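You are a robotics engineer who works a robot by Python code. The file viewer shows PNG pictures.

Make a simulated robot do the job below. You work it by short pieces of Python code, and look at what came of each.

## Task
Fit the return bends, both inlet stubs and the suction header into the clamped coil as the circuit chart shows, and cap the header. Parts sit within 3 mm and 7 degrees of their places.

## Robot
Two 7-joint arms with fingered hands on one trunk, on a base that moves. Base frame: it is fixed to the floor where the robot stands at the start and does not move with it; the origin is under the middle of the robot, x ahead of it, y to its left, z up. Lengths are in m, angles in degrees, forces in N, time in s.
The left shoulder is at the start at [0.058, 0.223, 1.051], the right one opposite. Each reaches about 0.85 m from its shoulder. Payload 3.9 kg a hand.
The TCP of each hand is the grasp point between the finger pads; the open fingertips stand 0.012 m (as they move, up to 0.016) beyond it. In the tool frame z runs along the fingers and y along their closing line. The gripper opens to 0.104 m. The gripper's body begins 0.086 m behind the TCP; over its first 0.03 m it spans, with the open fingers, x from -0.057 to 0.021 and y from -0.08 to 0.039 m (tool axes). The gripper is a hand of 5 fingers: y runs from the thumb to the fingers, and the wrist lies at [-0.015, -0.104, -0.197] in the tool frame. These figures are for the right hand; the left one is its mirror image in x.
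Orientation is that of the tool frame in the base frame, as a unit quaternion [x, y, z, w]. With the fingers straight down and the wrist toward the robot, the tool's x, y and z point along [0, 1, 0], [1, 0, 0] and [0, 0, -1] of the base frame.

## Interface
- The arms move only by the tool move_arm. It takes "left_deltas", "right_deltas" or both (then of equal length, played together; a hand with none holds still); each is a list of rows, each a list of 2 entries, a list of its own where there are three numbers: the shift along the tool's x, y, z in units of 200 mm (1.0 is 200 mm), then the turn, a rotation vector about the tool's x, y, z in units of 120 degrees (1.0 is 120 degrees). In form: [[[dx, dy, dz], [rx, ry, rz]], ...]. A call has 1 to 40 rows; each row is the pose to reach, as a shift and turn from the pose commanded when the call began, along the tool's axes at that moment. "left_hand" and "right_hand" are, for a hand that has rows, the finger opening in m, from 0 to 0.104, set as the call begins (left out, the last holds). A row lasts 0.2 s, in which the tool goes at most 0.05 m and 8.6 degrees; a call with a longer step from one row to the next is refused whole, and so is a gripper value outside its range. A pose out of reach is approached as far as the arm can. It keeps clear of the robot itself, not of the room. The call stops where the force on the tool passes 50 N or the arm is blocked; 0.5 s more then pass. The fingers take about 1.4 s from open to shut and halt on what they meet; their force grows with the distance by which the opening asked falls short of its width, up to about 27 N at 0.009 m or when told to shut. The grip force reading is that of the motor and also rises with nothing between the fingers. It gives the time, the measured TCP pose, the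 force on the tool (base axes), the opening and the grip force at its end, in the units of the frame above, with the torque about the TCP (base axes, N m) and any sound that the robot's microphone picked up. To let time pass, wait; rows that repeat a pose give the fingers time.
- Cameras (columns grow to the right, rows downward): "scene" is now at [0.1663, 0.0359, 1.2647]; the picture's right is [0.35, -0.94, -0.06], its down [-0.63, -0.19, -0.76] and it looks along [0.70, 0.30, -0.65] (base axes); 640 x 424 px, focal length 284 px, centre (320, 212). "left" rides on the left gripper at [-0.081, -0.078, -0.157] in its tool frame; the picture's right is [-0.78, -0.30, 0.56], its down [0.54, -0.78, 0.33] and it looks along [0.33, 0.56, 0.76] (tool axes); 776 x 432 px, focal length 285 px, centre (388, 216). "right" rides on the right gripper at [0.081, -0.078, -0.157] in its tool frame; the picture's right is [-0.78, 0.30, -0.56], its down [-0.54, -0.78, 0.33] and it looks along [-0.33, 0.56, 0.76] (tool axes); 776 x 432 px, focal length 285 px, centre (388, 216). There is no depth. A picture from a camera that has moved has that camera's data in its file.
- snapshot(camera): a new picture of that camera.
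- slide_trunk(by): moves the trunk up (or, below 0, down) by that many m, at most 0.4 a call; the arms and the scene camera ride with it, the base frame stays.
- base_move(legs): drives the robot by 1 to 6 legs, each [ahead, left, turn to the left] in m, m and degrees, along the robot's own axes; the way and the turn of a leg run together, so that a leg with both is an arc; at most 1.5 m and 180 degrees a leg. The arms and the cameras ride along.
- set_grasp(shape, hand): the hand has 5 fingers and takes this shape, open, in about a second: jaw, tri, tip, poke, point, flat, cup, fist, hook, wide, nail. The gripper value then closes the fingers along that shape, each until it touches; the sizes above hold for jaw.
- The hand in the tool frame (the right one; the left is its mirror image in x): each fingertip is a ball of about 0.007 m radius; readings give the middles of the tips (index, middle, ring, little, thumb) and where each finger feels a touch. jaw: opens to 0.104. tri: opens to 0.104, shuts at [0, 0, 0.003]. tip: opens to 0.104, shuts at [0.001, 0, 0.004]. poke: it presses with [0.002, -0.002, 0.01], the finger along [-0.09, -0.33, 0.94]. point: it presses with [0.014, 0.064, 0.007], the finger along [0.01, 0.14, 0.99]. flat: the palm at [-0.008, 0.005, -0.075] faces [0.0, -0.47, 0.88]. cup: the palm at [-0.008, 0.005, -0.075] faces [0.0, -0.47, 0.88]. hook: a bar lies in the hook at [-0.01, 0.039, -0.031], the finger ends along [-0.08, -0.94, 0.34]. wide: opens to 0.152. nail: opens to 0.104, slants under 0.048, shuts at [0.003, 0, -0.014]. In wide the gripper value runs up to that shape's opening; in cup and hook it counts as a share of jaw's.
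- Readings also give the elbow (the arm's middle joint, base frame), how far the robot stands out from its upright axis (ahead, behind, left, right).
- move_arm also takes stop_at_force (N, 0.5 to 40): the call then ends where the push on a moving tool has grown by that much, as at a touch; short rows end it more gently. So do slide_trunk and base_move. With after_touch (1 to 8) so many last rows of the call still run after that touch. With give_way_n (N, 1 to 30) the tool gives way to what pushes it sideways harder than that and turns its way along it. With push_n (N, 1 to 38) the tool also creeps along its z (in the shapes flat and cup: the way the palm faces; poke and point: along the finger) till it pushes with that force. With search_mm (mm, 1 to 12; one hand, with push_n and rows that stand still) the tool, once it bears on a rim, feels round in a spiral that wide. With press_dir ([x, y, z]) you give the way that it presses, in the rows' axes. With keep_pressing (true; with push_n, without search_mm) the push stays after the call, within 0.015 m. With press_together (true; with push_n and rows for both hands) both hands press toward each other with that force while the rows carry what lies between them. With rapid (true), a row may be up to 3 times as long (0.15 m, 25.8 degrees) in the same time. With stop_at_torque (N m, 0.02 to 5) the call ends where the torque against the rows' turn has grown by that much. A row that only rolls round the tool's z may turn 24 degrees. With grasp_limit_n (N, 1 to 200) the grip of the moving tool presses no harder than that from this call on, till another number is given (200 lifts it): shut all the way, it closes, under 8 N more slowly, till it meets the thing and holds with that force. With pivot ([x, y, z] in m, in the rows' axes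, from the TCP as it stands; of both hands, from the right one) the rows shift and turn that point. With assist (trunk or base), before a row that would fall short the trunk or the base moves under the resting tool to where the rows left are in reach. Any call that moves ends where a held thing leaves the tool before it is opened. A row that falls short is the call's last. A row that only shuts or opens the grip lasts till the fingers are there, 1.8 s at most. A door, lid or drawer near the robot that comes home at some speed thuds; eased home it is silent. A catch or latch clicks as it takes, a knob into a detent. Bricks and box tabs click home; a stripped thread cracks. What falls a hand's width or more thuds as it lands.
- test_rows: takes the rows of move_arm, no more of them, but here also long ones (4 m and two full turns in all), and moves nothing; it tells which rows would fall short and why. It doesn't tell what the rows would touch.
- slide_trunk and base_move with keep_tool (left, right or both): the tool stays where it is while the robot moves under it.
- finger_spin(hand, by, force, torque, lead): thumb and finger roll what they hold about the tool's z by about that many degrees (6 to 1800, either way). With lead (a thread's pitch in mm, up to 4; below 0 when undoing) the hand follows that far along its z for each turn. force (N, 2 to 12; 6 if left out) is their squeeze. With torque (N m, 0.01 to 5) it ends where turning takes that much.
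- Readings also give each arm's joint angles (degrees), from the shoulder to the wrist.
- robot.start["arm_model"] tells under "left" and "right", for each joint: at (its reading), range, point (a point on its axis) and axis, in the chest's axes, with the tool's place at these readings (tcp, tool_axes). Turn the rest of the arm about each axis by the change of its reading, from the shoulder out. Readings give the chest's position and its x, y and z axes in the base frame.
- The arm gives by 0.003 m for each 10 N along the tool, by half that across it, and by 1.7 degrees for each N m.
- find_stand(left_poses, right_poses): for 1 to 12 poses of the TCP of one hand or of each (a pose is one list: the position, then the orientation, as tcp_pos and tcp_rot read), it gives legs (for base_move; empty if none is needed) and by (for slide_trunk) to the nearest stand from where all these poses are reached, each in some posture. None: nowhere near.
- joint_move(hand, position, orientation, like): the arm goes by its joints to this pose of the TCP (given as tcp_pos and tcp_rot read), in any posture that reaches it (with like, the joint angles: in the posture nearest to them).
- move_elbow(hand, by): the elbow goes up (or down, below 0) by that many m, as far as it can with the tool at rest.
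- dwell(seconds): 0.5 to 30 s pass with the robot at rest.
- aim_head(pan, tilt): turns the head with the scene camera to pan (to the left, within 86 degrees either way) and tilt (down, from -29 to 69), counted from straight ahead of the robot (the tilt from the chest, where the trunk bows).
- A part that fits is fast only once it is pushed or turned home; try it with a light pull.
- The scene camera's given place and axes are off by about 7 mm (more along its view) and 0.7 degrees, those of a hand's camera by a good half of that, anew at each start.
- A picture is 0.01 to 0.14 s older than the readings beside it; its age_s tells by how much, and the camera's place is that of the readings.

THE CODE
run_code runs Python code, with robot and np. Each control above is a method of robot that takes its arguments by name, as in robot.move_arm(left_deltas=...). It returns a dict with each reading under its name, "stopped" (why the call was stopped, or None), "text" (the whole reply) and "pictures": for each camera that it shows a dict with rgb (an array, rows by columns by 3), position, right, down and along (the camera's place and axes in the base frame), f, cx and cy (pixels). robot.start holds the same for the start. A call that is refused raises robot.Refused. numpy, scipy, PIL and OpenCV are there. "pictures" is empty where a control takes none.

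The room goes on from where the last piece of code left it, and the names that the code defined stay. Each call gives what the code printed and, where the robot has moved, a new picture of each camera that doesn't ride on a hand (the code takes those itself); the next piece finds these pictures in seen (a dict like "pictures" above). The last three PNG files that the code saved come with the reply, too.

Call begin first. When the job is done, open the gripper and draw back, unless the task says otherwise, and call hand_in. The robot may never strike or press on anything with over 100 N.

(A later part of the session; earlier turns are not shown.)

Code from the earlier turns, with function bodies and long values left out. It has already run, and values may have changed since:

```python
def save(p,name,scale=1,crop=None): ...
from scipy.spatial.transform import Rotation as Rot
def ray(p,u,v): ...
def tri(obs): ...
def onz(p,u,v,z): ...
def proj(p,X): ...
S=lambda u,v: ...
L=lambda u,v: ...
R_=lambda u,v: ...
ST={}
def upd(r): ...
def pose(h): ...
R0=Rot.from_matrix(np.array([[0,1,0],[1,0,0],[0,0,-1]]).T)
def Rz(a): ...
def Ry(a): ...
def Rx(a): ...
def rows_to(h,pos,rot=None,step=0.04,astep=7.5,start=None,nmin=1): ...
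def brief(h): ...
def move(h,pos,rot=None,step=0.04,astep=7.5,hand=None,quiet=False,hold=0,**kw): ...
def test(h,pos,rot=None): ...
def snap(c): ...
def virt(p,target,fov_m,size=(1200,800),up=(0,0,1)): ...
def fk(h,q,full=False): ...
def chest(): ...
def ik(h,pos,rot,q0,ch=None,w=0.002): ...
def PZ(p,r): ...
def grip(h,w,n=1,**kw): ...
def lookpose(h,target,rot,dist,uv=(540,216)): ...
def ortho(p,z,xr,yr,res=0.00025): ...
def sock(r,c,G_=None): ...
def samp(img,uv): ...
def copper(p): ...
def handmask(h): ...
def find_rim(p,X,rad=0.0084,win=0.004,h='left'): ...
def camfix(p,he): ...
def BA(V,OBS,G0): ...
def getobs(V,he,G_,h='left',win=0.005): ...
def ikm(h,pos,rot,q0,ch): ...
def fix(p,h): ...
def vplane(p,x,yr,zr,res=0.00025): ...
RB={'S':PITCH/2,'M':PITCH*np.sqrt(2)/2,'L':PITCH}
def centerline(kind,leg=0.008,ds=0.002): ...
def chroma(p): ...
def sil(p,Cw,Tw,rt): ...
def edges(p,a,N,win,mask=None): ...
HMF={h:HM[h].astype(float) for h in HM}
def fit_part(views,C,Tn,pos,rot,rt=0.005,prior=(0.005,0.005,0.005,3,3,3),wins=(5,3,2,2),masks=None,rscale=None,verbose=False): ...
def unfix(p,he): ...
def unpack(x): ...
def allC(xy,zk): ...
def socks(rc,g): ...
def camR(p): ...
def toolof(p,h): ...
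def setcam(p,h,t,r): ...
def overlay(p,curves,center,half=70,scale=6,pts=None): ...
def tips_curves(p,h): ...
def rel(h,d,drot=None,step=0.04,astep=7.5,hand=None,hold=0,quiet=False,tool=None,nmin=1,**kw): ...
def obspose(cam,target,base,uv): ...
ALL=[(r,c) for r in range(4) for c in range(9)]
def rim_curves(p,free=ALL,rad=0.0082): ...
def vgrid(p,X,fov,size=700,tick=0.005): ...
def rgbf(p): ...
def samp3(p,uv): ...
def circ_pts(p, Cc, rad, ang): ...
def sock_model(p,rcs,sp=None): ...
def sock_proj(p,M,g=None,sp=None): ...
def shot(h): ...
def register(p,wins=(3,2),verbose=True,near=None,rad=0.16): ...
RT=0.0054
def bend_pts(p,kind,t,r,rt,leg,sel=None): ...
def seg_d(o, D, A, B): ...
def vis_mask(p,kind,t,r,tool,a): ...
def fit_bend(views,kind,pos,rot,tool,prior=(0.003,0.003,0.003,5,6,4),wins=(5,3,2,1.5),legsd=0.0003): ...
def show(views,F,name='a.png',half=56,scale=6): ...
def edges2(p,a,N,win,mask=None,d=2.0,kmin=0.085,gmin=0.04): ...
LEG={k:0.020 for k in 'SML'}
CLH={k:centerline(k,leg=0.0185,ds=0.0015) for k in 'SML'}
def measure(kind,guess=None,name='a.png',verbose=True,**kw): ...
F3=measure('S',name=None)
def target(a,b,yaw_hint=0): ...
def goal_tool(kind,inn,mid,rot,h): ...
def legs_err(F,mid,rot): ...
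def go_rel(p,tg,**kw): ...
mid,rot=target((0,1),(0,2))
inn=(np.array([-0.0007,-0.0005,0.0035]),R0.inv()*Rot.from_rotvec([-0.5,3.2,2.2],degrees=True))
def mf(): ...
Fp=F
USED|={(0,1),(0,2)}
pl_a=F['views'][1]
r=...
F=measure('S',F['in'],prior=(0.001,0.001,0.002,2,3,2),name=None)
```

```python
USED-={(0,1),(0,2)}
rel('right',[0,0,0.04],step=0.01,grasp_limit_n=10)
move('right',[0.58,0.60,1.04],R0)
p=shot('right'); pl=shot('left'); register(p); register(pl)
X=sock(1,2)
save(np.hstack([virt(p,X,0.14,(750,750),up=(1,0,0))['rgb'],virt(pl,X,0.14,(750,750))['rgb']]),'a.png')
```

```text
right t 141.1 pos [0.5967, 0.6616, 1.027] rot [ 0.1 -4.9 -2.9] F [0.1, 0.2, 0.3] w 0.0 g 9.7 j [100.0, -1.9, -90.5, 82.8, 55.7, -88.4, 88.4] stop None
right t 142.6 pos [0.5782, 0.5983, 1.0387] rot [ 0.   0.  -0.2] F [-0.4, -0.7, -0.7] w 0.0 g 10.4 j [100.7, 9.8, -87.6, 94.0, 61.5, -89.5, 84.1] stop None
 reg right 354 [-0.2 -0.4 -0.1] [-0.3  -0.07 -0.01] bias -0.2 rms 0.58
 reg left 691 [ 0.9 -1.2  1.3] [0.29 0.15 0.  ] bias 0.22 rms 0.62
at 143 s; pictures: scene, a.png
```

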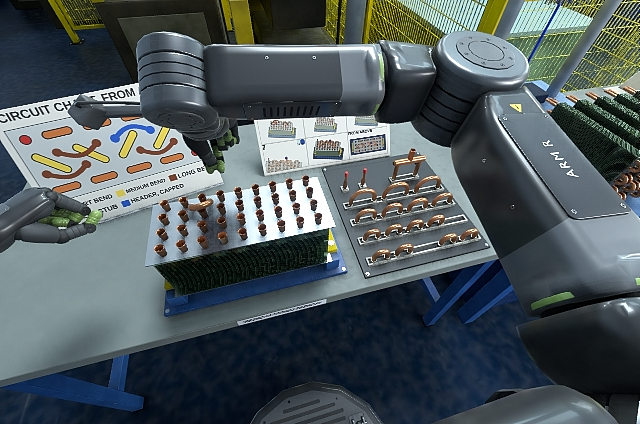

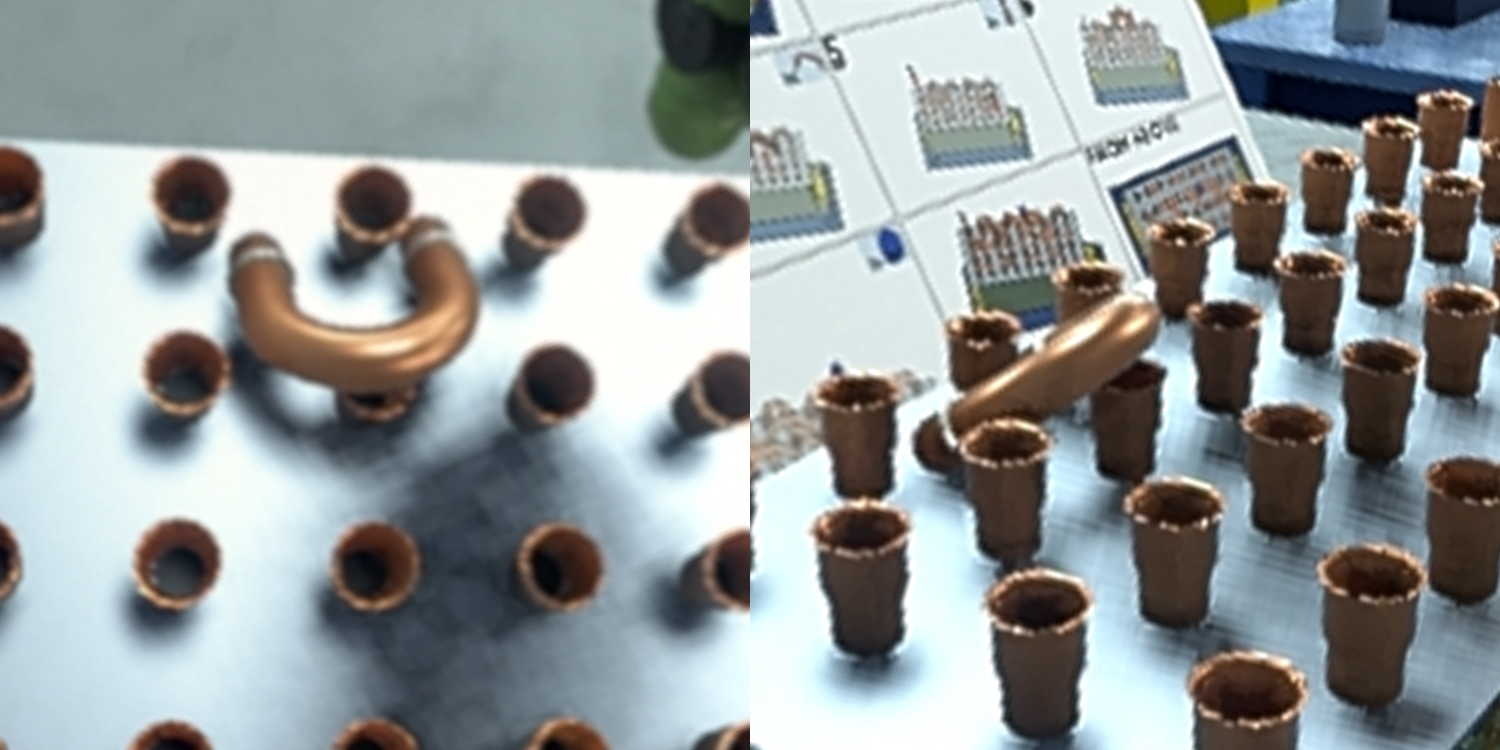

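```python
def fit_free(views,kind,pos,rot,prior=(0.005,0.005,0.005,15,15,15),wins=(7,5,3,2,2)):
    global vis_mask
    old=vis_mask
    def vm(p,kind,t,r,tool,a):
        R=RB[kind]; C,Tn=CLH[kind]; n=len(C)
        Cl=np.r_[C,C,np.tile([0,-R,-R-0.022],(7,1)),np.tile([0,R,-R-0.022],(7,1))]; Cw=t+r.apply(Cl)
        uvC=proj(p,Cw[:n]); rp=RT*p['f']/((Cw[:n]-p['position'])@p['along']); far=np.linalg.norm(Cl[:,None]-C[None],axis=-1)>0.014
        ok=~((np.linalg.norm(a[:,None]-uvC[None],axis=-1)<rp[None]+1.5)&far).any(1)
        ok&=samp(HMF[p['h']],a)<0.5
        SS=np.array([sock(*rc)-[0,0,dz] for rc in ALL for dz in(0,0.007,0.014)]); us=proj(p,SS); rs=0.0075*p['f']/((SS-p['position'])@p['along'])
        if p['h']=='right': ok&=~(np.linalg.norm(a[:,None]-us[None],axis=-1)<rs[None]+1).any(1)
        return ok
    vis_mask=vm
    try: return fit_bend(views,kind,pos,rot,None,prior=prior,wins=wins)
    finally: vis_mask=old
W=[p,pl]
for pos_,rt_ in [([0.66,0.60,1.05],Rz(20)*Ry(15)*R0),([0.63,0.60,1.03],Rz(70)*R0),([0.52,0.57,1.02],Rz(-10)*R0)]:
    move('right',pos_,rt_); W.append(register(shot('right')))
FL=fit_free(W,'S',sock(1,2)+[0.001,0,0.007],Ry(-58)*Rz(0))
print(FL['pos'],FL['pos']-sock(1,2),FL['rot'].as_matrix(),FL['n'],FL['rms'],FL['sd'])
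def show2(views,F,name,half=40,scale=6,dz=0.015):
    ims=[]
    for q,(e,ok) in zip(views,F['E']):
        a=bend_pts(q,F['kind'],F['pos'],F['rot'],RT,F['leg'])[0]
        ims.append(overlay(q,[(a,(0,255,255)),(e[ok],(255,0,0))],F['pos']+F['rot'].apply([0,0,-dz]),half=half,scale=scale))
    while len(ims)%3: ims.append(ims[0]*0)
    save(np.vstack([np.hstack(ims[i:i+3]) for i in range(0,len(ims),3)]),name)
show2(W,FL,'a.png')
```

```text
right t 144.5 pos [0.6614, 0.6027, 1.0512] rot [-2.8 14.9 19.9] F [-0.7, -0.9, -0.7] w 0.0 g 9.9 j [99.3, -0.5, -81.1, 52.6, 78.0, -82.8, 33.3] stop None
 reg right 295 [ 0.6 -0.7 -0.2] [-0.25 -0.04 -0.16] bias 0.05 rms 0.77
right t 146.4 pos [0.6287, 0.5988, 1.0294] rot [ 0.3 -0.1 70. ] F [0.3, -0.3, 0.6] w 0.0 g 10.2 j [89.3, 13.7, -72.6, 71.3, 90.4, -68.4, -14.4] stop None
 reg right 334 [ 1.7 -0.9 -1.4] [0.34 0.51 0.14] bias 0.21 rms 0.78
right t 149.2 pos [0.5194, 0.5693, 1.0208] rot [ -0.1  -0.1 -10. ] F [-0.4, 0.0, 0.3] w 0.0 g 10.3 j [96.1, 12.1, -84.8, 107.9, 58.6, -103.4, 100.5] stop None
 reg right 277 [0.2 0.3 0.4] [-0.05 -0.09 -0.02] bias -0.12 rms 0.48
[0.5618 0.6443 0.9657] [0.0018 0.0004 0.0062] [[ 0.5781 -0.1524 -0.8016]
 [ 0.0842  0.9883 -0.1273]
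 [ 0.8116  0.0061  0.5842]] [117, 32, 112, 111, 98] 0.5754941936423976 [0.0519 0.1184 0.1599 0.245  0.3282 0.2712]
at 149 s; pictures: scene, a.png
```

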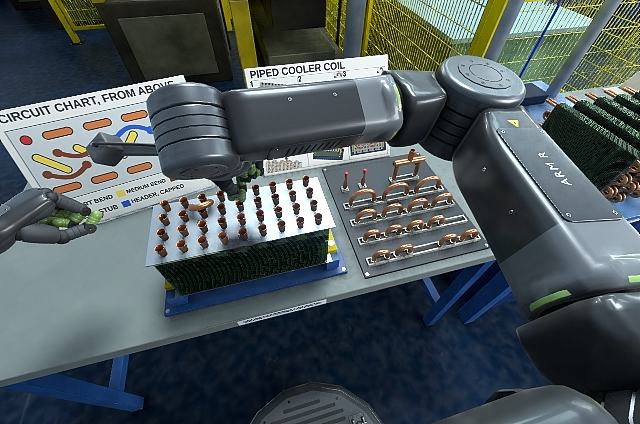

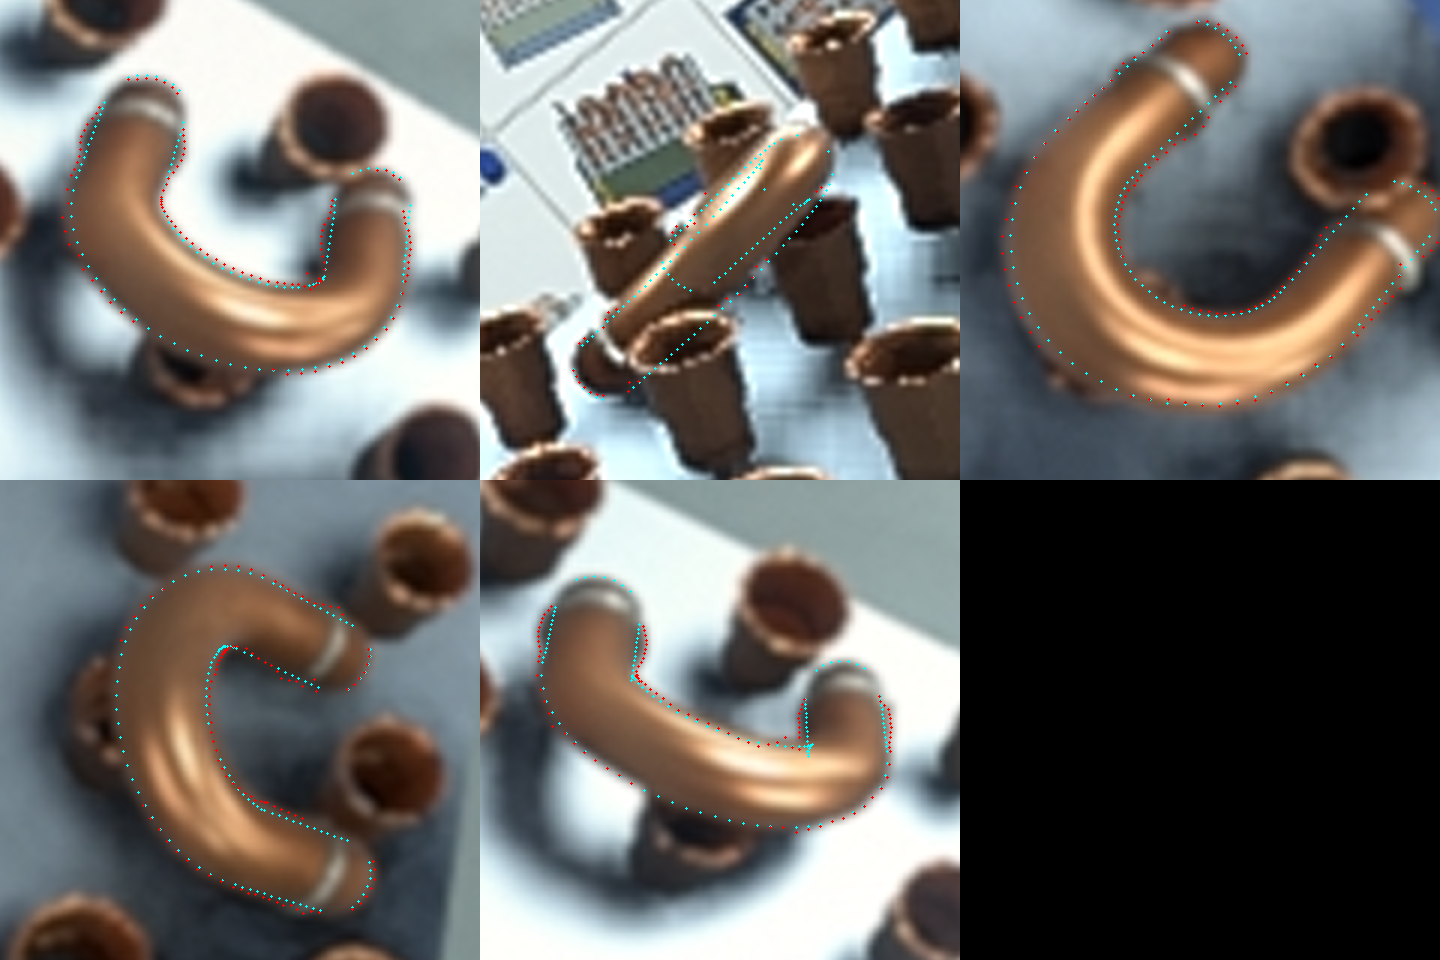

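```python
rg=Rz(8.8)*R0
innL=(np.array([0,-0.0005,0.004]),rg.inv()*FL['rot'])
for a,b,yh in [((0,1),(0,2),0),((0,3),(0,4),0),((0,5),(0,6),0),((0,7),(0,8),0),((1,8),(2,8),90)]:
    m_,r_=target(a,b,yh)
    for h_ in (0.03,-0.008):
        t,r=goal_tool('S',innL,m_,r_,h_)
        q,e,m=ikm('right',t,r,np.array(ST['right_joint angles']),chest())
        print(a,b,t,np.round(q),round(e,1),round(m),test('right',t,r).split('\n')[0][:150])
```

```text
(0, 1) (0, 2) [0.5985 0.6615 1.0289] [  99.  -23.  -90.   11.  104. -101.   37.] 32.8 0 right hand would fall short: row 5 (row 5: joint 2 at its end (1 is at the shoulder); short by 0.023 m and 11.0 degrees; no clear posture reaches the 
(0, 1) (0, 2) [0.5985 0.6615 0.9909] [ 95. -23. -90.  11. 101. -99.  37.] 31.1 0 right hand would fall short: row 5 (row 5: joint 2 at its end (1 is at the shoulder); short by 0.022 m and 10.0 degrees; no clear posture reaches the 
(0, 3) (0, 4) [0.5986 0.5915 1.0289] [  99.  -20.  -92.    7.  103. -107.   29.] 13.2 3 right hand would fall short: row 5 (row 5: the arm is stretched; short by 0.007 m and 5.0 degrees; no clear posture reaches the last pose from here; i
(0, 3) (0, 4) [0.5986 0.5915 0.9909] [  95.  -20.  -91.    7.  100. -105.   29.] 11.5 3 right hand would fall short: row 5 (row 5: the arm is stretched; short by 0.007 m and 4.0 degrees; the last pose is in reach with the trunk moved by -
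(0, 5) (0, 6) [0.5987 0.5215 1.0289] [ 102.   -8. -110.   21.  121. -107.   28.] 0.0 8 every row is in reach
(0, 5) (0, 6) [0.5987 0.5215 0.9909] [  99.   -7. -110.   24.  120. -102.   29.] 0.0 13 every row is in reach
(0, 7) (0, 8) [0.5989 0.4515 1.0289] [ 105.    5. -113.   37.  123. -103.   29.] 0.0 12 every row is in reach
(0, 7) (0, 8) [0.5989 0.4515 0.9909] [ 102.    6. -113.   39.  121.  -99.   30.] 0.0 16 every row is in reach
(1, 8) (2, 8) [0.5428 0.4375 1.0289] [ 117.    9. -115.   81.  110.  -90.  -27.] 0.0 25 every row is in reach
(1, 8) (2, 8) [0.5428 0.4375 0.9909] [ 111.   10. -113.   81.  104.  -90.  -25.] 0.0 25 every row is in reach
at 149 s; pictures: scene
```

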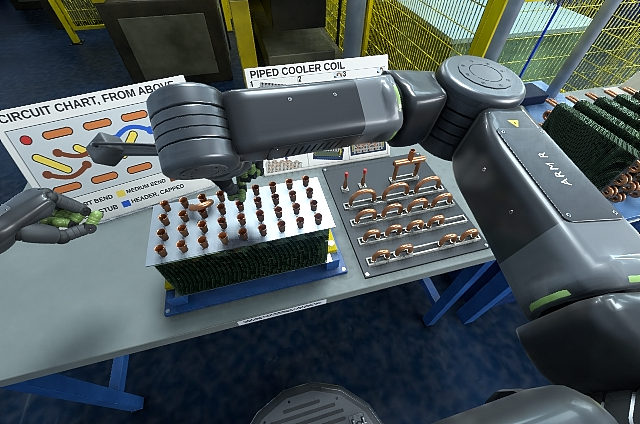

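```python
move('right',FL['pos']+[0,0,0.06],rg)
upd(robot.set_grasp(shape='tip',hand='right')); grip('right',0.021)
p=register(shot('right'))
tgG=FL['pos']-rg.apply([-0.0003,-0.0005,0.004])
go_rel(p,(tgG+[0,0,0.016],rg),step=0.012)
p=register(shot('right')); print((p['tool'][0]-tgG)*1000)
go_rel(p,(tgG+[0,0,0.005],rg),step=0.004,stop_at_force=3)
p=register(shot('right')); pl=register(shot('left')); print((p['tool'][0]-tgG)*1000,ST['right_fingertips'])
def tips_c(q,tool):
    qq=dict(q); qq['tool']=tool; return tips_curves(qq,'right')
save(np.hstack([overlay(q,[(bend_pts(q,'S',FL['pos'],FL['rot'],RT,0.02)[0],(0,255,255))]+tips_c(q,p['tool']),FL['pos'],half=60) for q in (p,pl)]),'a.png')
```

```text
right t 150.3 pos [0.5601, 0.6453, 1.0274] rot [0.1 0.1 9.1] F [0.8, 1.0, 0.4] w 0.0 g 9.8 j [96.9, 4.9, -84.6, 92.6, 58.5, -87.9, 78.1] stop None
 reg right 359 [ 0.6  0.5 -0.4] [-0.16 -0.05 -0.02] bias -0.18 rms 0.56
right t 155.1 pos [0.5643, 0.6447, 0.9862] rot [0.2 0.  9.1] F [0.2, 0.8, 0.3] w 0.022 g 0.1 j [93.4, 5.1, -88.2, 92.9, 54.7, -84.6, 80.2] stop None
 reg right 290 [ 0.4  0.4 -0.5] [-0.1   0.02 -0.03] bias 0.03 rms 0.6
[ 1.8658  0.4425 15.941 ]
right t 156.0 pos [0.5613, 0.6442, 0.975] rot [0.  0.2 8.4] F [-0.2, 0.5, 0.4] w 0.022 g 0.0 j [92.4, 5.1, -89.0, 93.3, 53.5, -84.5, 81.4] stop None
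 reg right 282 [ 0.9  0.1 -0.2] [-0.13 -0.13  0.1 ] bias 0.06 rms 0.62
 reg left 613 [ 0.9 -1.   1.1] [ 0.26  0.14 -0.  ] bias 0.26 rms 0.66
[-0.4256 -0.3591  4.8959] [[-0.0006, 0.0177, 0.0046], [-0.0086, -0.0033, -0.047], [-0.0255, -0.0076, -0.0554], [-0.0356, -0.0084, -0.063], [-0.0002, -0.0178, 0.0035]]
at 156 s; pictures: scene, a.png
```

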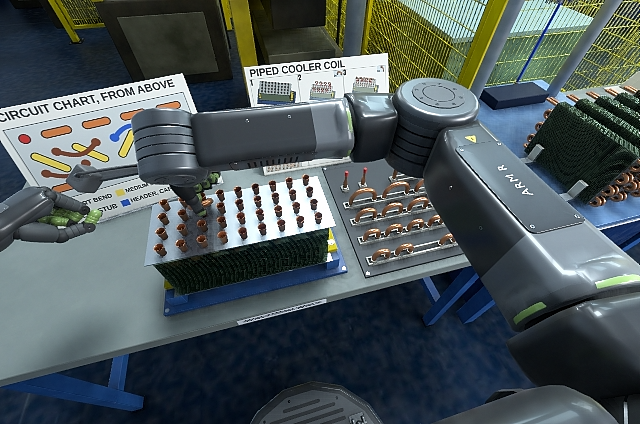

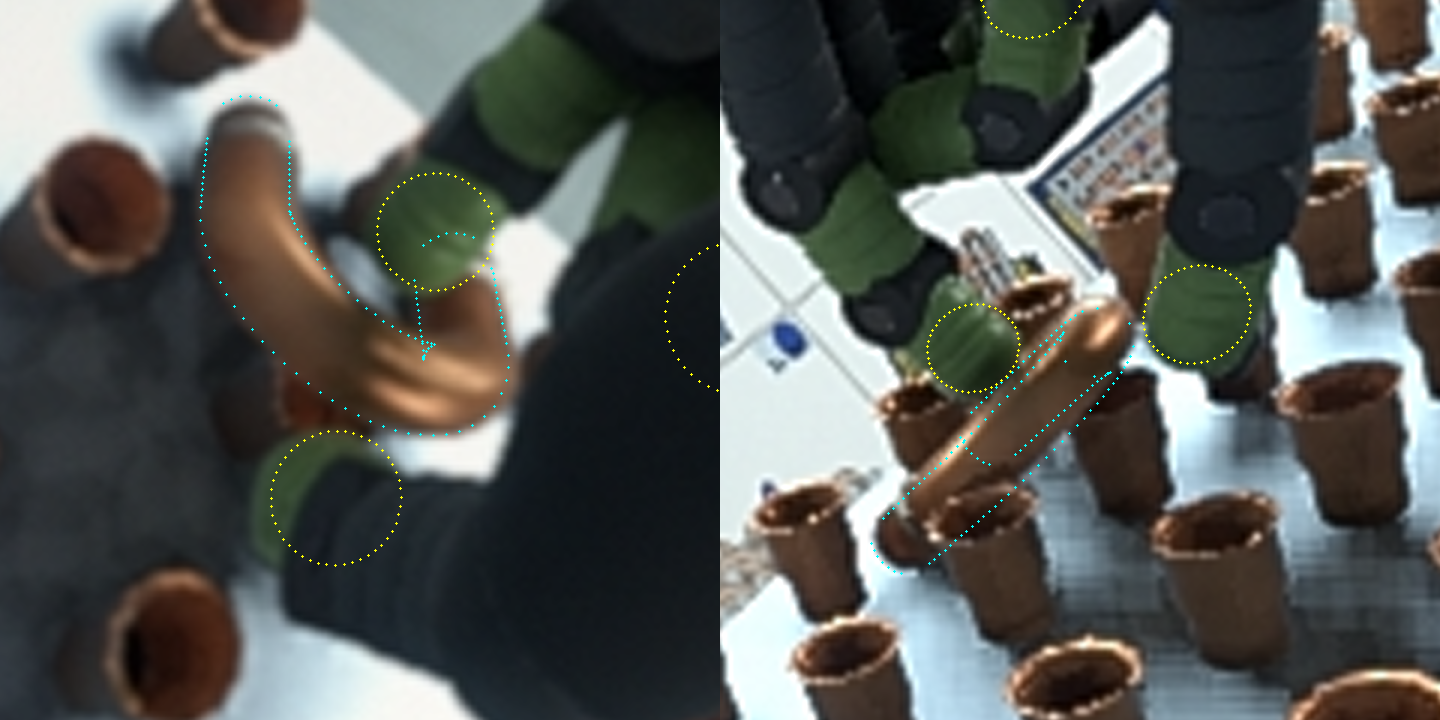

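```python
go_rel(p,(tgG+[0,0,0.0002],rg),step=0.0015,stop_at_force=3)
p=register(shot('right')); print((p['tool'][0]-tgG)*1000)
r=grip('right',0.0,grasp_limit_n=7); brief('right'); print(ST['right_fingertips'],ST.get('right_touch'),mf())
p=register(shot('right')); pl=register(shot('left'))
save(np.hstack([overlay(q,[(bend_pts(q,'S',FL['pos'],FL['rot'],RT,0.02)[0],(0,255,255))]+tips_c(q,p['tool']),FL['pos'],half=60) for q in (p,pl)]),'a.png')
```

```text
right t 157.1 pos [0.5621, 0.6455, 0.968] rot [0.  0.2 8.6] F [0.5, -0.3, -1.4] w 0.022 g 0.0 j [91.8, 5.0, -89.4, 92.9, 52.9, -84.0, 81.3] stop None
 reg right 264 [ 0.7 -0.3  0.6] [-0.11 -0.13  0.01] bias 0.1 rms 0.61
[ 1.233   0.2541 -1.0793]
right t 158.7 pos [0.563, 0.6458, 0.9701] rot [0.1 0.1 8.4] F [0.5, -0.1, 2.9] w 0.0091 g 7.0 j [91.9, 5.0, -89.2, 92.9, 53.0, -84.1, 81.3] stop None
[[0.0013, 0.0063, 0.0042], [-0.0089, -0.0034, -0.0517], [-0.0257, -0.0071, -0.0609], [-0.0362, -0.0074, -0.0653], [-0.0001, -0.0129, 0.002]] [[0.0017, 0.0041, 0.0036], None, None, None, [0.0005, -0.0102, 0.0045]] [-0.04, -0.08, 1.37]
 reg right 274 [ 0.7 -0.3 -0.4] [-0.12 -0.15  0.07] bias 0.06 rms 0.65
 reg left 625 [ 0.8 -1.   1.3] [ 0.28  0.14 -0.  ] bias 0.28 rms 0.64
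at 159 s; pictures: scene, a.png
```

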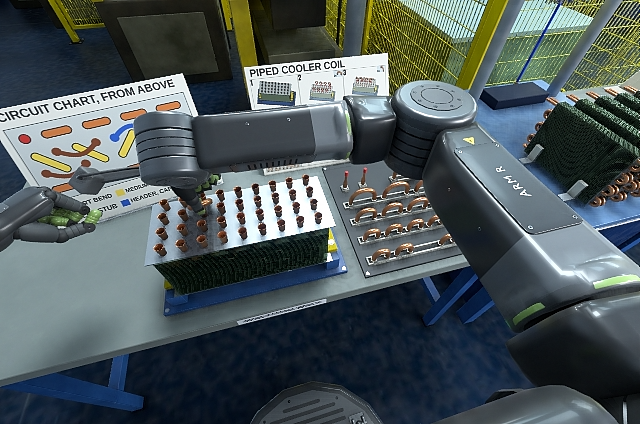

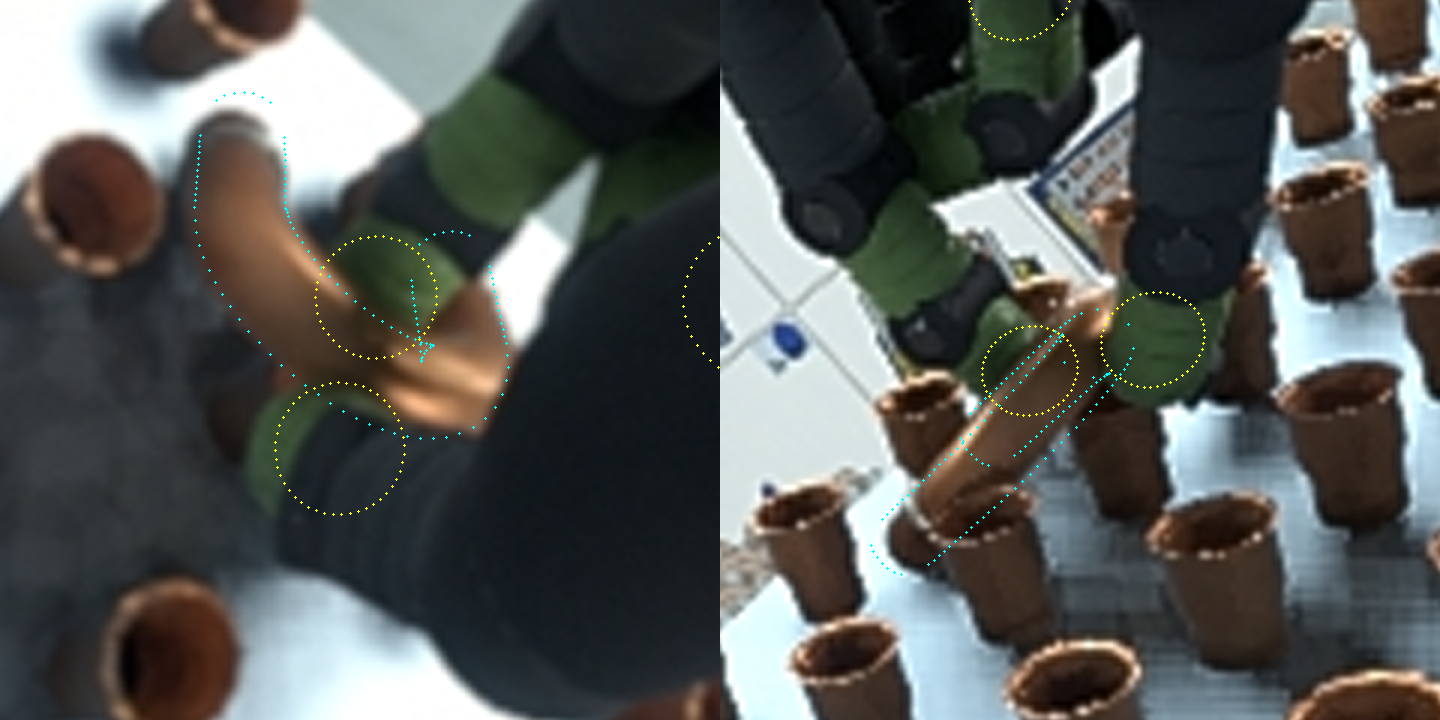

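```python
rel('right',[0,0,0.005],step=0.001,hold=2); print(ST['right_fingertips'],ST.get('right_touch'),mf())
p=register(shot('right')); pl=register(shot('left'))
save(np.hstack([overlay(q,[(bend_pts(q,'S',FL['pos'],FL['rot'],RT,0.02)[0],(0,255,255))]+tips_c(q,p['tool']),FL['pos'],half=60) for q in (p,pl)]),'a.png')
```

```text
right t 160.8 pos [0.5624, 0.6441, 0.9729] rot [0.  0.2 8.4] F [0.4, -0.3, -0.7] w 0.0 g 7.0 j [92.2, 5.1, -88.9, 93.1, 53.3, -84.5, 81.2] stop None
[[0.001, 0.0031, 0.0035], [-0.0079, -0.0022, -0.0467], [-0.0253, -0.0064, -0.0566], [-0.0363, -0.0079, -0.062], [0.0001, -0.0121, 0.0027]] [[0.0014, 0.0006, -0.0128], None, None, None, [0.0013, -0.0112, -0.0095]] [0.06, 0.25, -0.36]
 reg right 280 [0.3 0.5 0.4] [-0.11 -0.09  0.11] bias 0.05 rms 0.61
 reg left 633 [ 0.9 -0.9  1.3] [0.28 0.17 0.  ] bias 0.3 rms 0.65
at 161 s; pictures: scene, a.png
```

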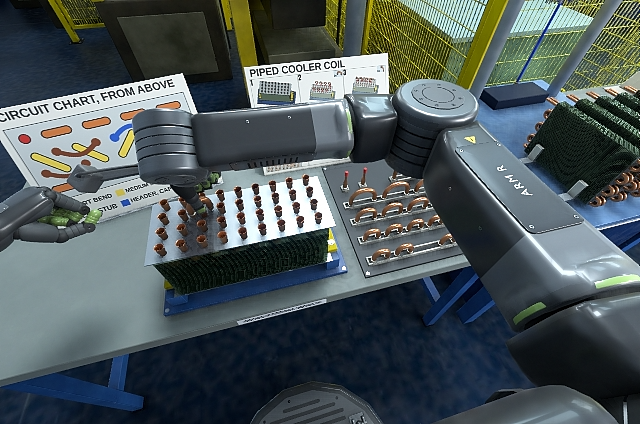

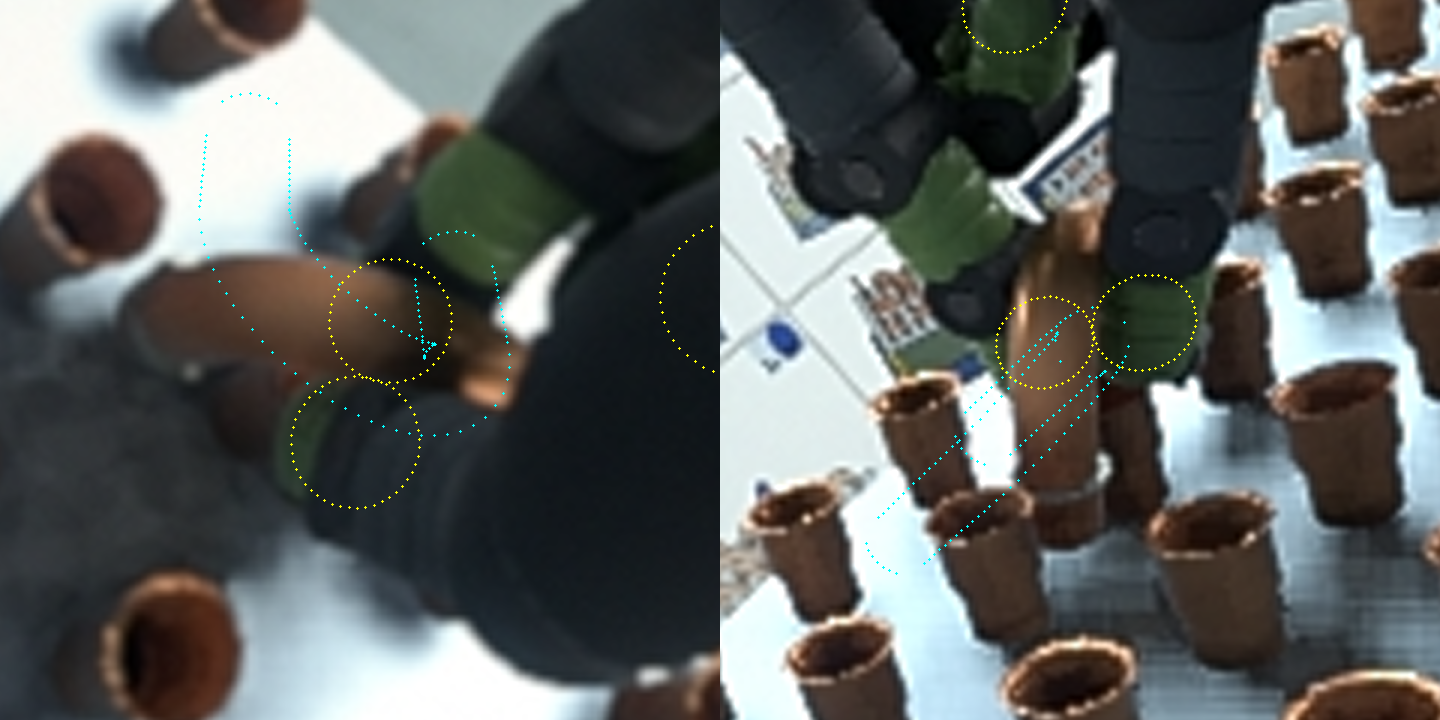

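```python
rel('right',[0,0,0.03],step=0.003,hold=2); print(ST['right_fingertips'],ST.get('right_touch'),mf())
move('right',[0.55,0.65,1.035],R0,step=0.008,astep=2,hold=3); print(ST['right_fingertips'],ST.get('right_touch'),mf())
F=measure('S',(np.array([0,-0.005,-0.011]),R0.inv()),prior=(0.003,0.003,0.004,8,8,12),wins=(7,5,3,2,1.5))
```

```text
right t 163.4 pos [0.5628, 0.6433, 1.003] rot [0.  0.2 8.6] F [-0.2, 0.7, -0.9] w 0.0 g 7.0 j [94.8, 5.0, -87.0, 92.8, 56.2, -86.0, 79.9] stop None
[[0.0017, 0.0022, 0.0043], [-0.0081, -0.0027, -0.0599], [-0.0246, -0.005, -0.0649], [-0.0372, -0.0056, -0.0697], [-0.0015, -0.0104, 0.0027]] [[0.0027, -0.0003, -0.0132], None, None, None, [0.0009, -0.0099, -0.0096]] [-0.27, 0.0, -0.09]
right t 165.2 pos [0.5485, 0.6514, 1.0372] rot [-0.1 -0.1  0.2] F [0.8, 0.1, -0.3] w 0.0 g 6.7 j [98.0, 1.0, -84.4, 91.4, 58.5, -94.9, 87.4] stop None
[[0.0017, 0.0022, 0.0043], [-0.0081, -0.0027, -0.0599], [-0.0246, -0.005, -0.0649], [-0.0372, -0.0056, -0.0697], [-0.0001, -0.0099, 0.0032]] [[0.0029, 0.0012, -0.0131], None, None, None, [0.0013, -0.0087, -0.0088]] [-0.11, -0.25, -0.27]
 reg right 352 [ 0.1 -0.6 -1. ] [-0.17  0.06  0.04] bias -0.18 rms 0.47
 reg left 696 [ 1.2 -1.3  1.2] [ 0.25  0.12 -0.05] bias 0.23 rms 0.61
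 part in tool [  2.7  -4.6 -12.4] [  1.4 -13.2  10.9] leg 20.1 n [33, 62] rms 0.37 sd [0.2 0.5 0.2 0.4 0.5 0.3] [0.1 0.3]
at 165 s; pictures: scene, a.png
```

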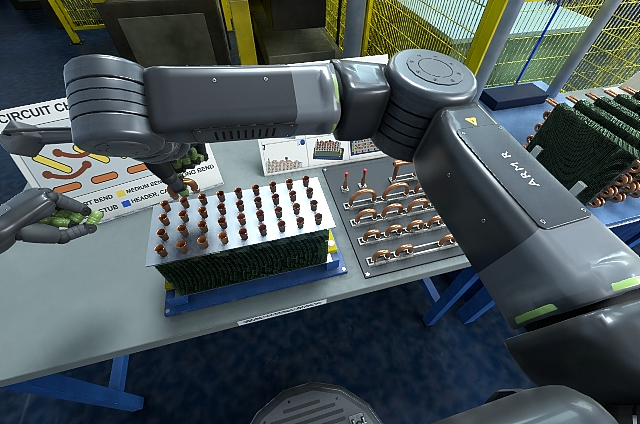

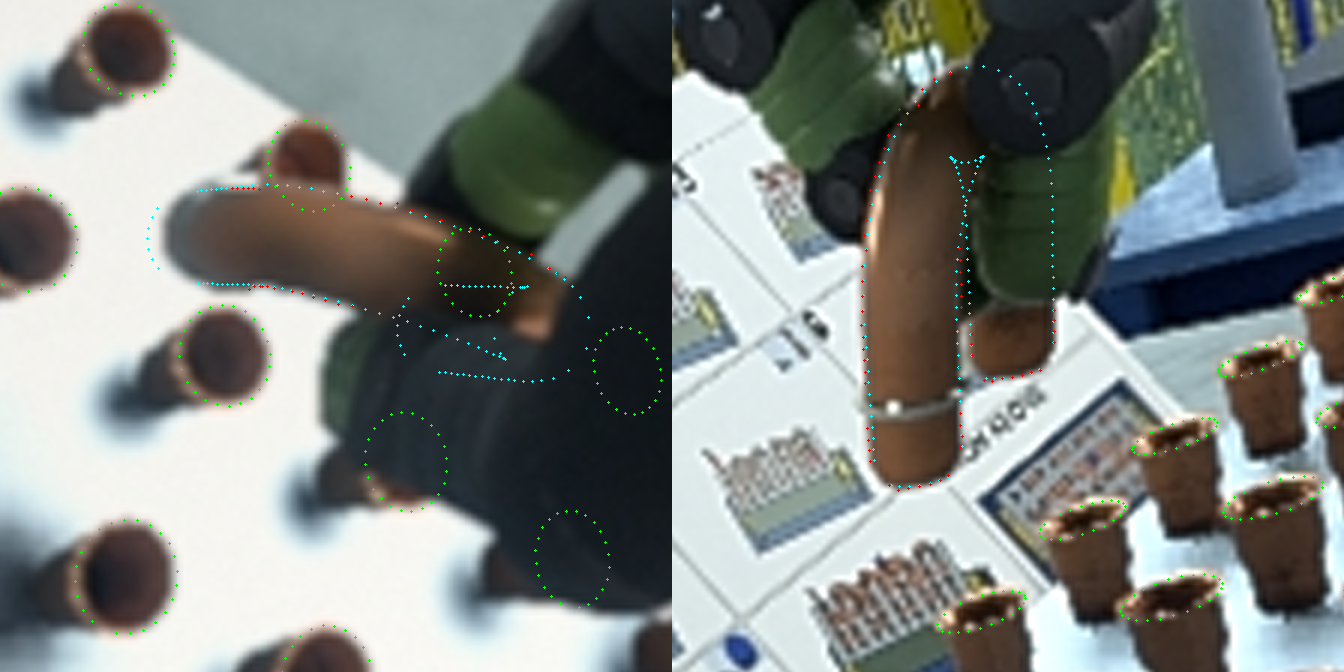

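```python
def reframe(q,tool,ref):
    R=ref[1]*tool[1].inv(); qq=dict(q); qq['position']=ref[0]+R.apply(q['position']-tool[0])
    for k in('right','down','along'): qq[k]=R.apply(q[k])
    return qq
def joint(Fs,name='a.png',**kw):
    ref=Fs[-1]['views'][0]['tool']; vs=[reframe(q,f['views'][0]['tool'],ref) for f in Fs for q in f['views']]
    F=fit_bend(vs,Fs[-1]['kind'],Fs[-1]['pos'],Fs[-1]['rot'],ref,wins=(3,2,1.5),**kw); t,r=ref
    F['in']=(r.inv().apply(F['pos']-t),r.inv()*F['rot']); F['views']=Fs[-1]['views']
    print(' JOINT in tool',np.round(F['in'][0]*1000,1),np.round((R0*F['in'][1]).as_rotvec(degrees=True),1),'leg',round(F['leg']*1000,1),'n',F['n'],'rms',round(F['rms'],2),'sd',np.round(F['sd'],1))
    if name: show2(vs,F,name,half=42,dz=0.02)
    return F
Fa=F
move('right',[0.53,0.62,1.045],Rz(-30)*Ry(10)*R0,step=0.008,astep=3,hold=2)
Fb=measure('S',Fa['in'],name=None,prior=(0.002,0.002,0.002,4,4,4))
FJ=joint([Fa,Fb])
```

```text
right t 168.0 pos [0.5304, 0.6196, 1.0429] rot [  2.5   9.7 -29.8] F [-0.2, 0.0, -0.4] w 0.0 g 7.0 j [107.5, 0.0, -91.2, 85.5, 80.2, -101.2, 112.9] stop None
 reg right 190 [-0.1 -0.  -0.6] [-0.06  0.03 -0.09] bias -0.29 rms 0.58
 reg left 675 [ 0.9 -1.2  1.5] [ 0.32  0.12 -0.  ] bias 0.27 rms 0.61
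 part in tool [  2.4  -4.9 -13. ] [  0.1 -13.8  10.4] leg 20.3 n [43, 48] rms 0.38 sd [0.2 0.2 0.3 0.5 0.5 0.4] [0.1 0.5]
 JOINT in tool [  2.2  -4.7 -12.6] [  0.7 -13.7  10.5] leg 20.3 n [32, 57, 43, 49] rms 0.46 sd [0.1 0.2 0.2 0.4 0.3 0.2]
at 168 s; pictures: scene, a.png
```

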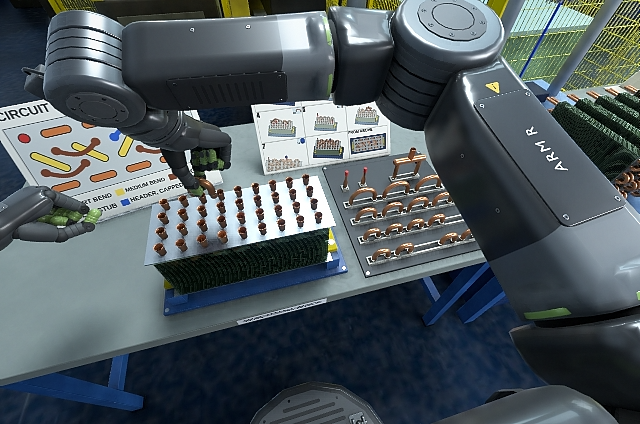

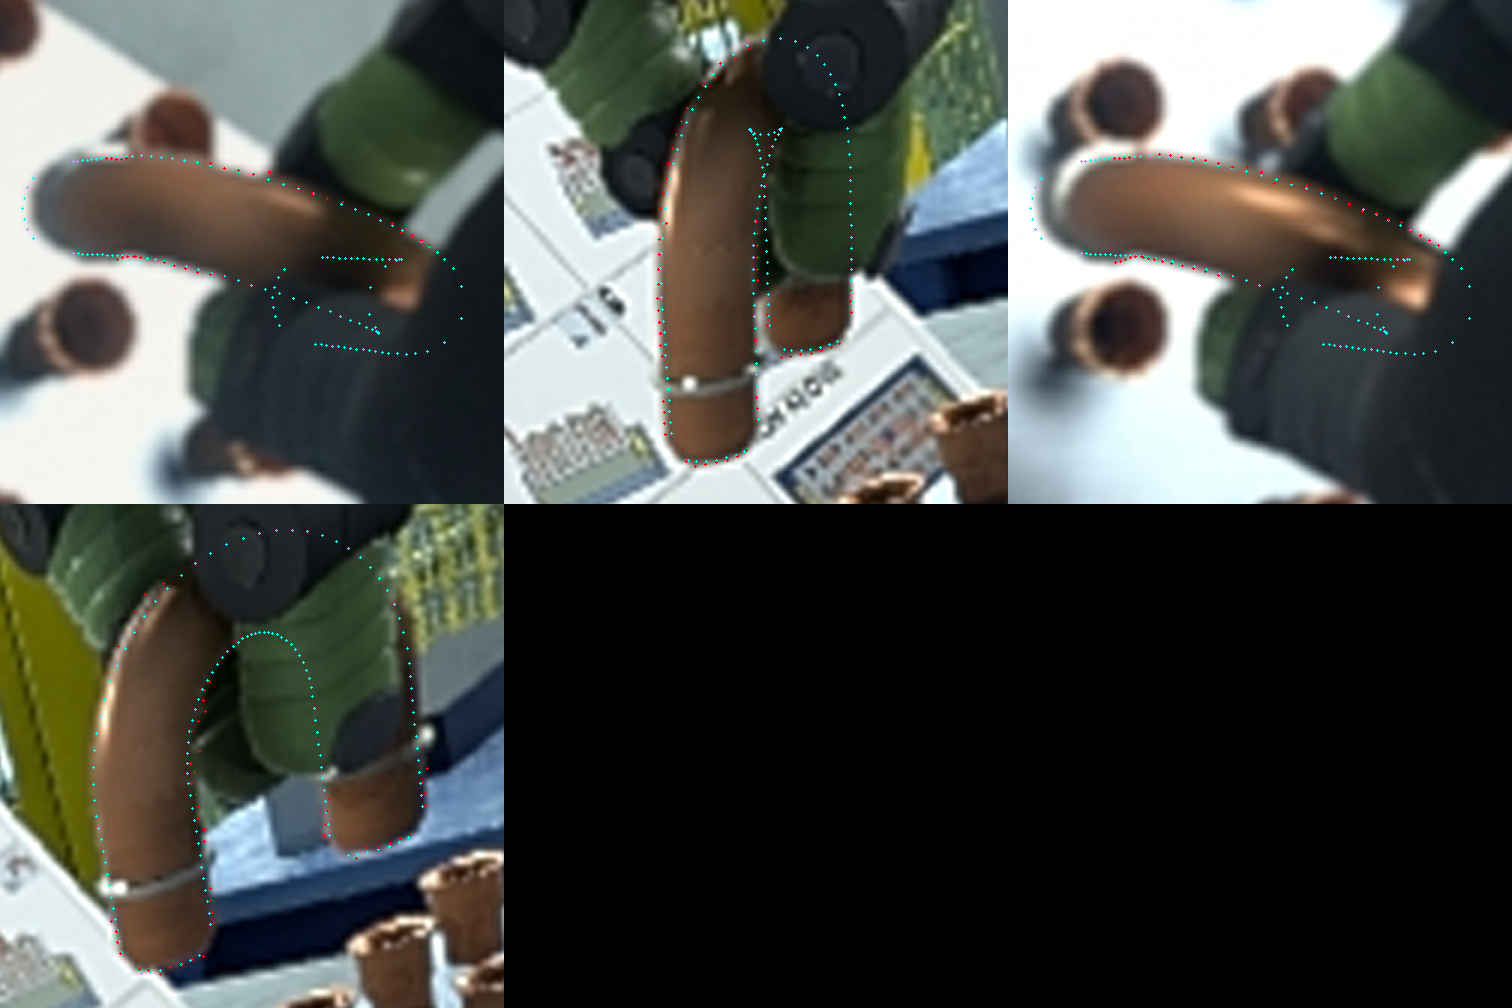

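```python
mid,rot=target((0,3),(0,4)); inn=FJ['in']
tg=goal_tool('S',inn,mid,rot,0.014); print(test('right',*tg))
go_rel(Fb['views'][0],tg,step=0.01,astep=3,hold=1)
F=measure('S',inn,prior=(0.0007,0.0007,0.0007,1,1,1)); print(legs_err(F,mid,rot))
go_rel(F['views'][0],goal_tool('S',F['in'],mid,rot,0.004),step=0.003,hold=1)
F=measure('S',inn,name='b.png',prior=(0.0007,0.0007,0.0007,1,1,1)); print(legs_err(F,mid,rot))
```

```text
every row is in reach
right fingertips at the last pose, as now bent (base frame): [[0.598, 0.59, 0.994], [0.607, 0.58, 1.056], [0.603, 0.564, 1.063], [0.601, 0.552, 1.069], [0.586, 0.59, 0.998]]
right t 170.2 pos [0.5945, 0.5884, 0.9996] rot [ -0.2  13.4 -10.5] F [-1.0, 0.5, 0.0] w 0.0 g 6.8 j [101.2, 6.2, -93.0, 78.7, 75.2, -88.0, 83.0] stop None
 reg right 388 [ 1.5 -0.3  0. ] [-0.27 -0.    0.  ] bias 0.04 rms 0.64
 reg left 730 [ 1.  -1.   1.4] [0.32 0.2  0.01] bias 0.23 rms 0.6
 part in tool [  2.   -4.9 -12.7] [  1.9 -14.3  10.4] leg 20.5 n [39, 67] rms 0.32 sd [0.1 0.3 0.4 0.5 0.5 0.3] [0.2 0.4]
([[1.0, -0.5, 16.3], [0.8, -0.5, 15.5]], array([ 1.3, -1. , -0.3]))
right t 171.7 pos [0.5953, 0.5875, 0.9882] rot [ -2.1  14.3 -10.4] F [-0.7, -1.1, -0.6] w 0.0 g 6.9 j [101.4, 4.7, -94.9, 76.8, 76.4, -87.8, 82.0] stop None
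 reg right 375 [ 1.3  0.8 -0.7] [-0.16  0.13 -0.02] bias 0.12 rms 0.62
 reg left 727 [ 0.9 -1.   1.5] [0.33 0.24 0.02] bias 0.26 rms 0.58
 part in tool [  2.1  -5.5 -13.4] [  1.6 -14.9   9.9] leg 20.0 n [42, 47] rms 0.31 sd [0.2 0.4 0.5 1.  0.6 0.4] [0.3 0.4]
([[0.3, -0.0, 3.9], [-0.1, -0.0, 4.4]], array([-0.8, -0.4, -0.5]))
at 172 s; pictures: scene, a.png, b.png
```

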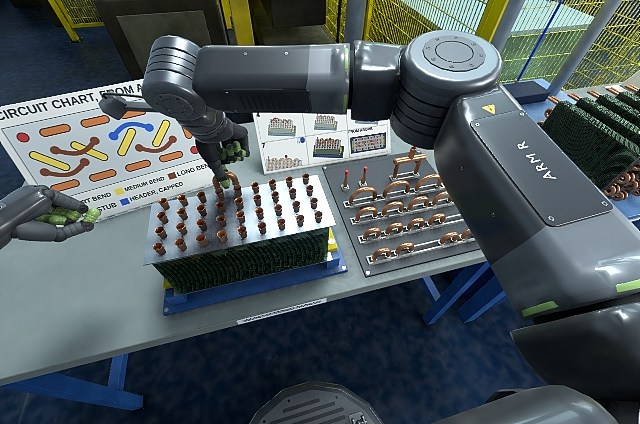

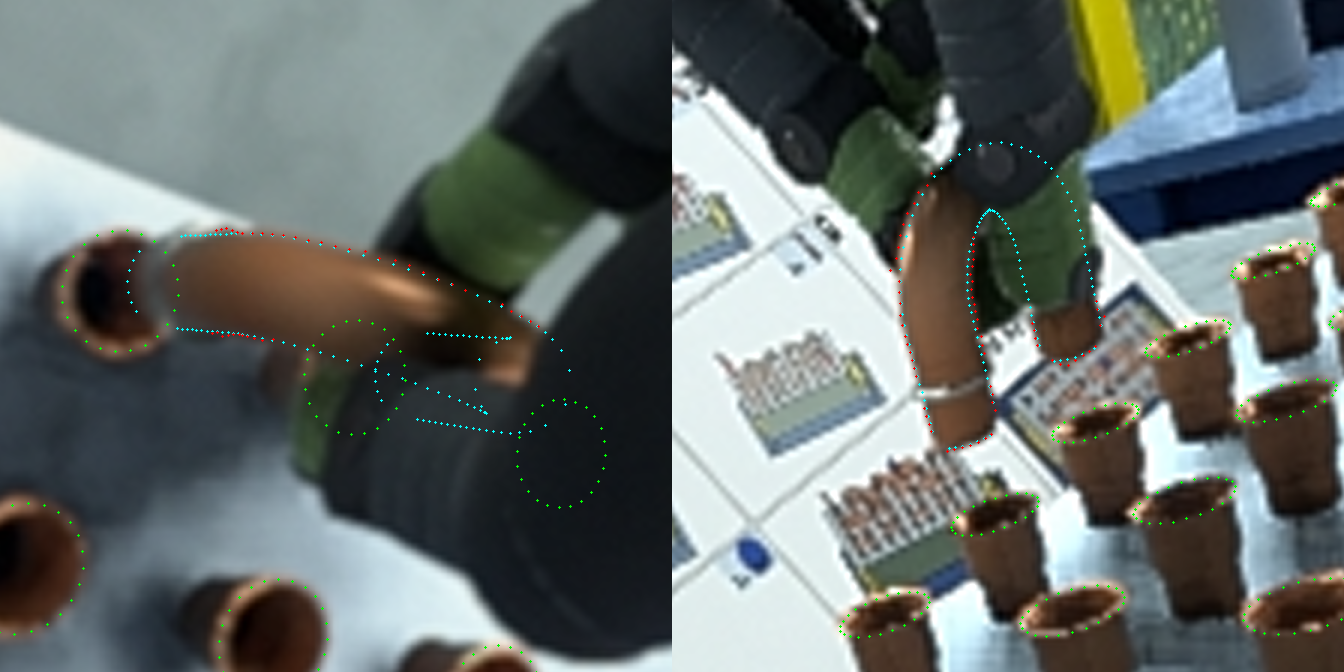

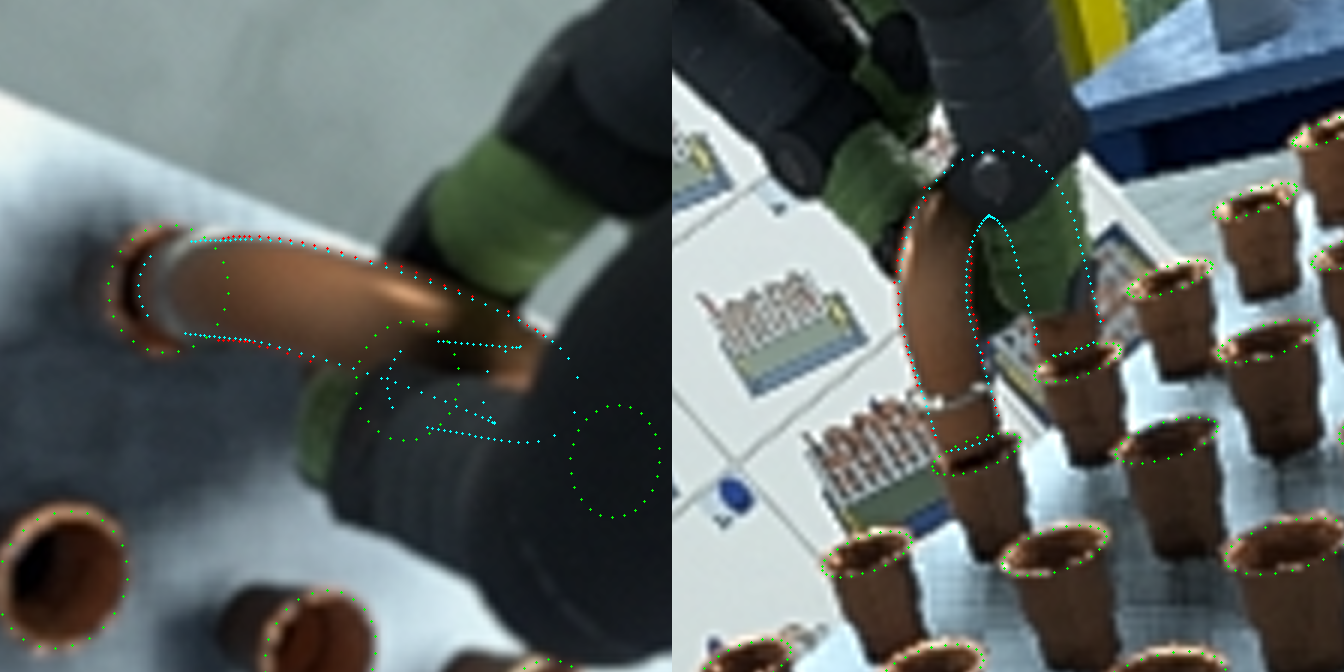

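```python
for k in range(4):
    r=rel('right',[0,0,-0.003],step=0.001,hold=2,stop_at_force=3,quiet=True); print(ST['right_tcp_pos'],mf(),r['stopped'])
    if r['stopped'] or mf()[2]>1.8: break
USED|={(0,3),(0,4)}
F=measure('S',F['in'],prior=(0.001,0.001,0.002,2,2,2)); print(legs_err(F,mid,rot))
```

```text
[0.5959, 0.5896, 0.9831] [-0.42, 0.22, -0.45] None
[0.5947, 0.5893, 0.9822] [-0.08, 0.22, -0.15] None
[0.5955, 0.5899, 0.9786] [-0.18, 0.27, -0.27] None
[0.5959, 0.5897, 0.9755] [-0.39, -0.31, 1.75] None
 reg right 301 [ 1.  -1.  -0.1] [-0.09  0.12 -0.03] bias 0.07 rms 0.6
 reg left 728 [ 0.9 -1.   1.4] [0.3  0.22 0.02] bias 0.24 rms 0.62
 part in tool [  2.2  -3.5 -12.2] [ 4.3 -7.6 11.2] leg 20.2 n [40, 52] rms 0.47 sd [0.2 0.5 0.5 1.7 1.  0.5] [0.3 0.7]
([[-2.5, 2.4, -7.6], [-2.4, 2.4, -9.4]], array([2.8, 6.7, 0.2]))
at 178 s; pictures: scene, a.png
```

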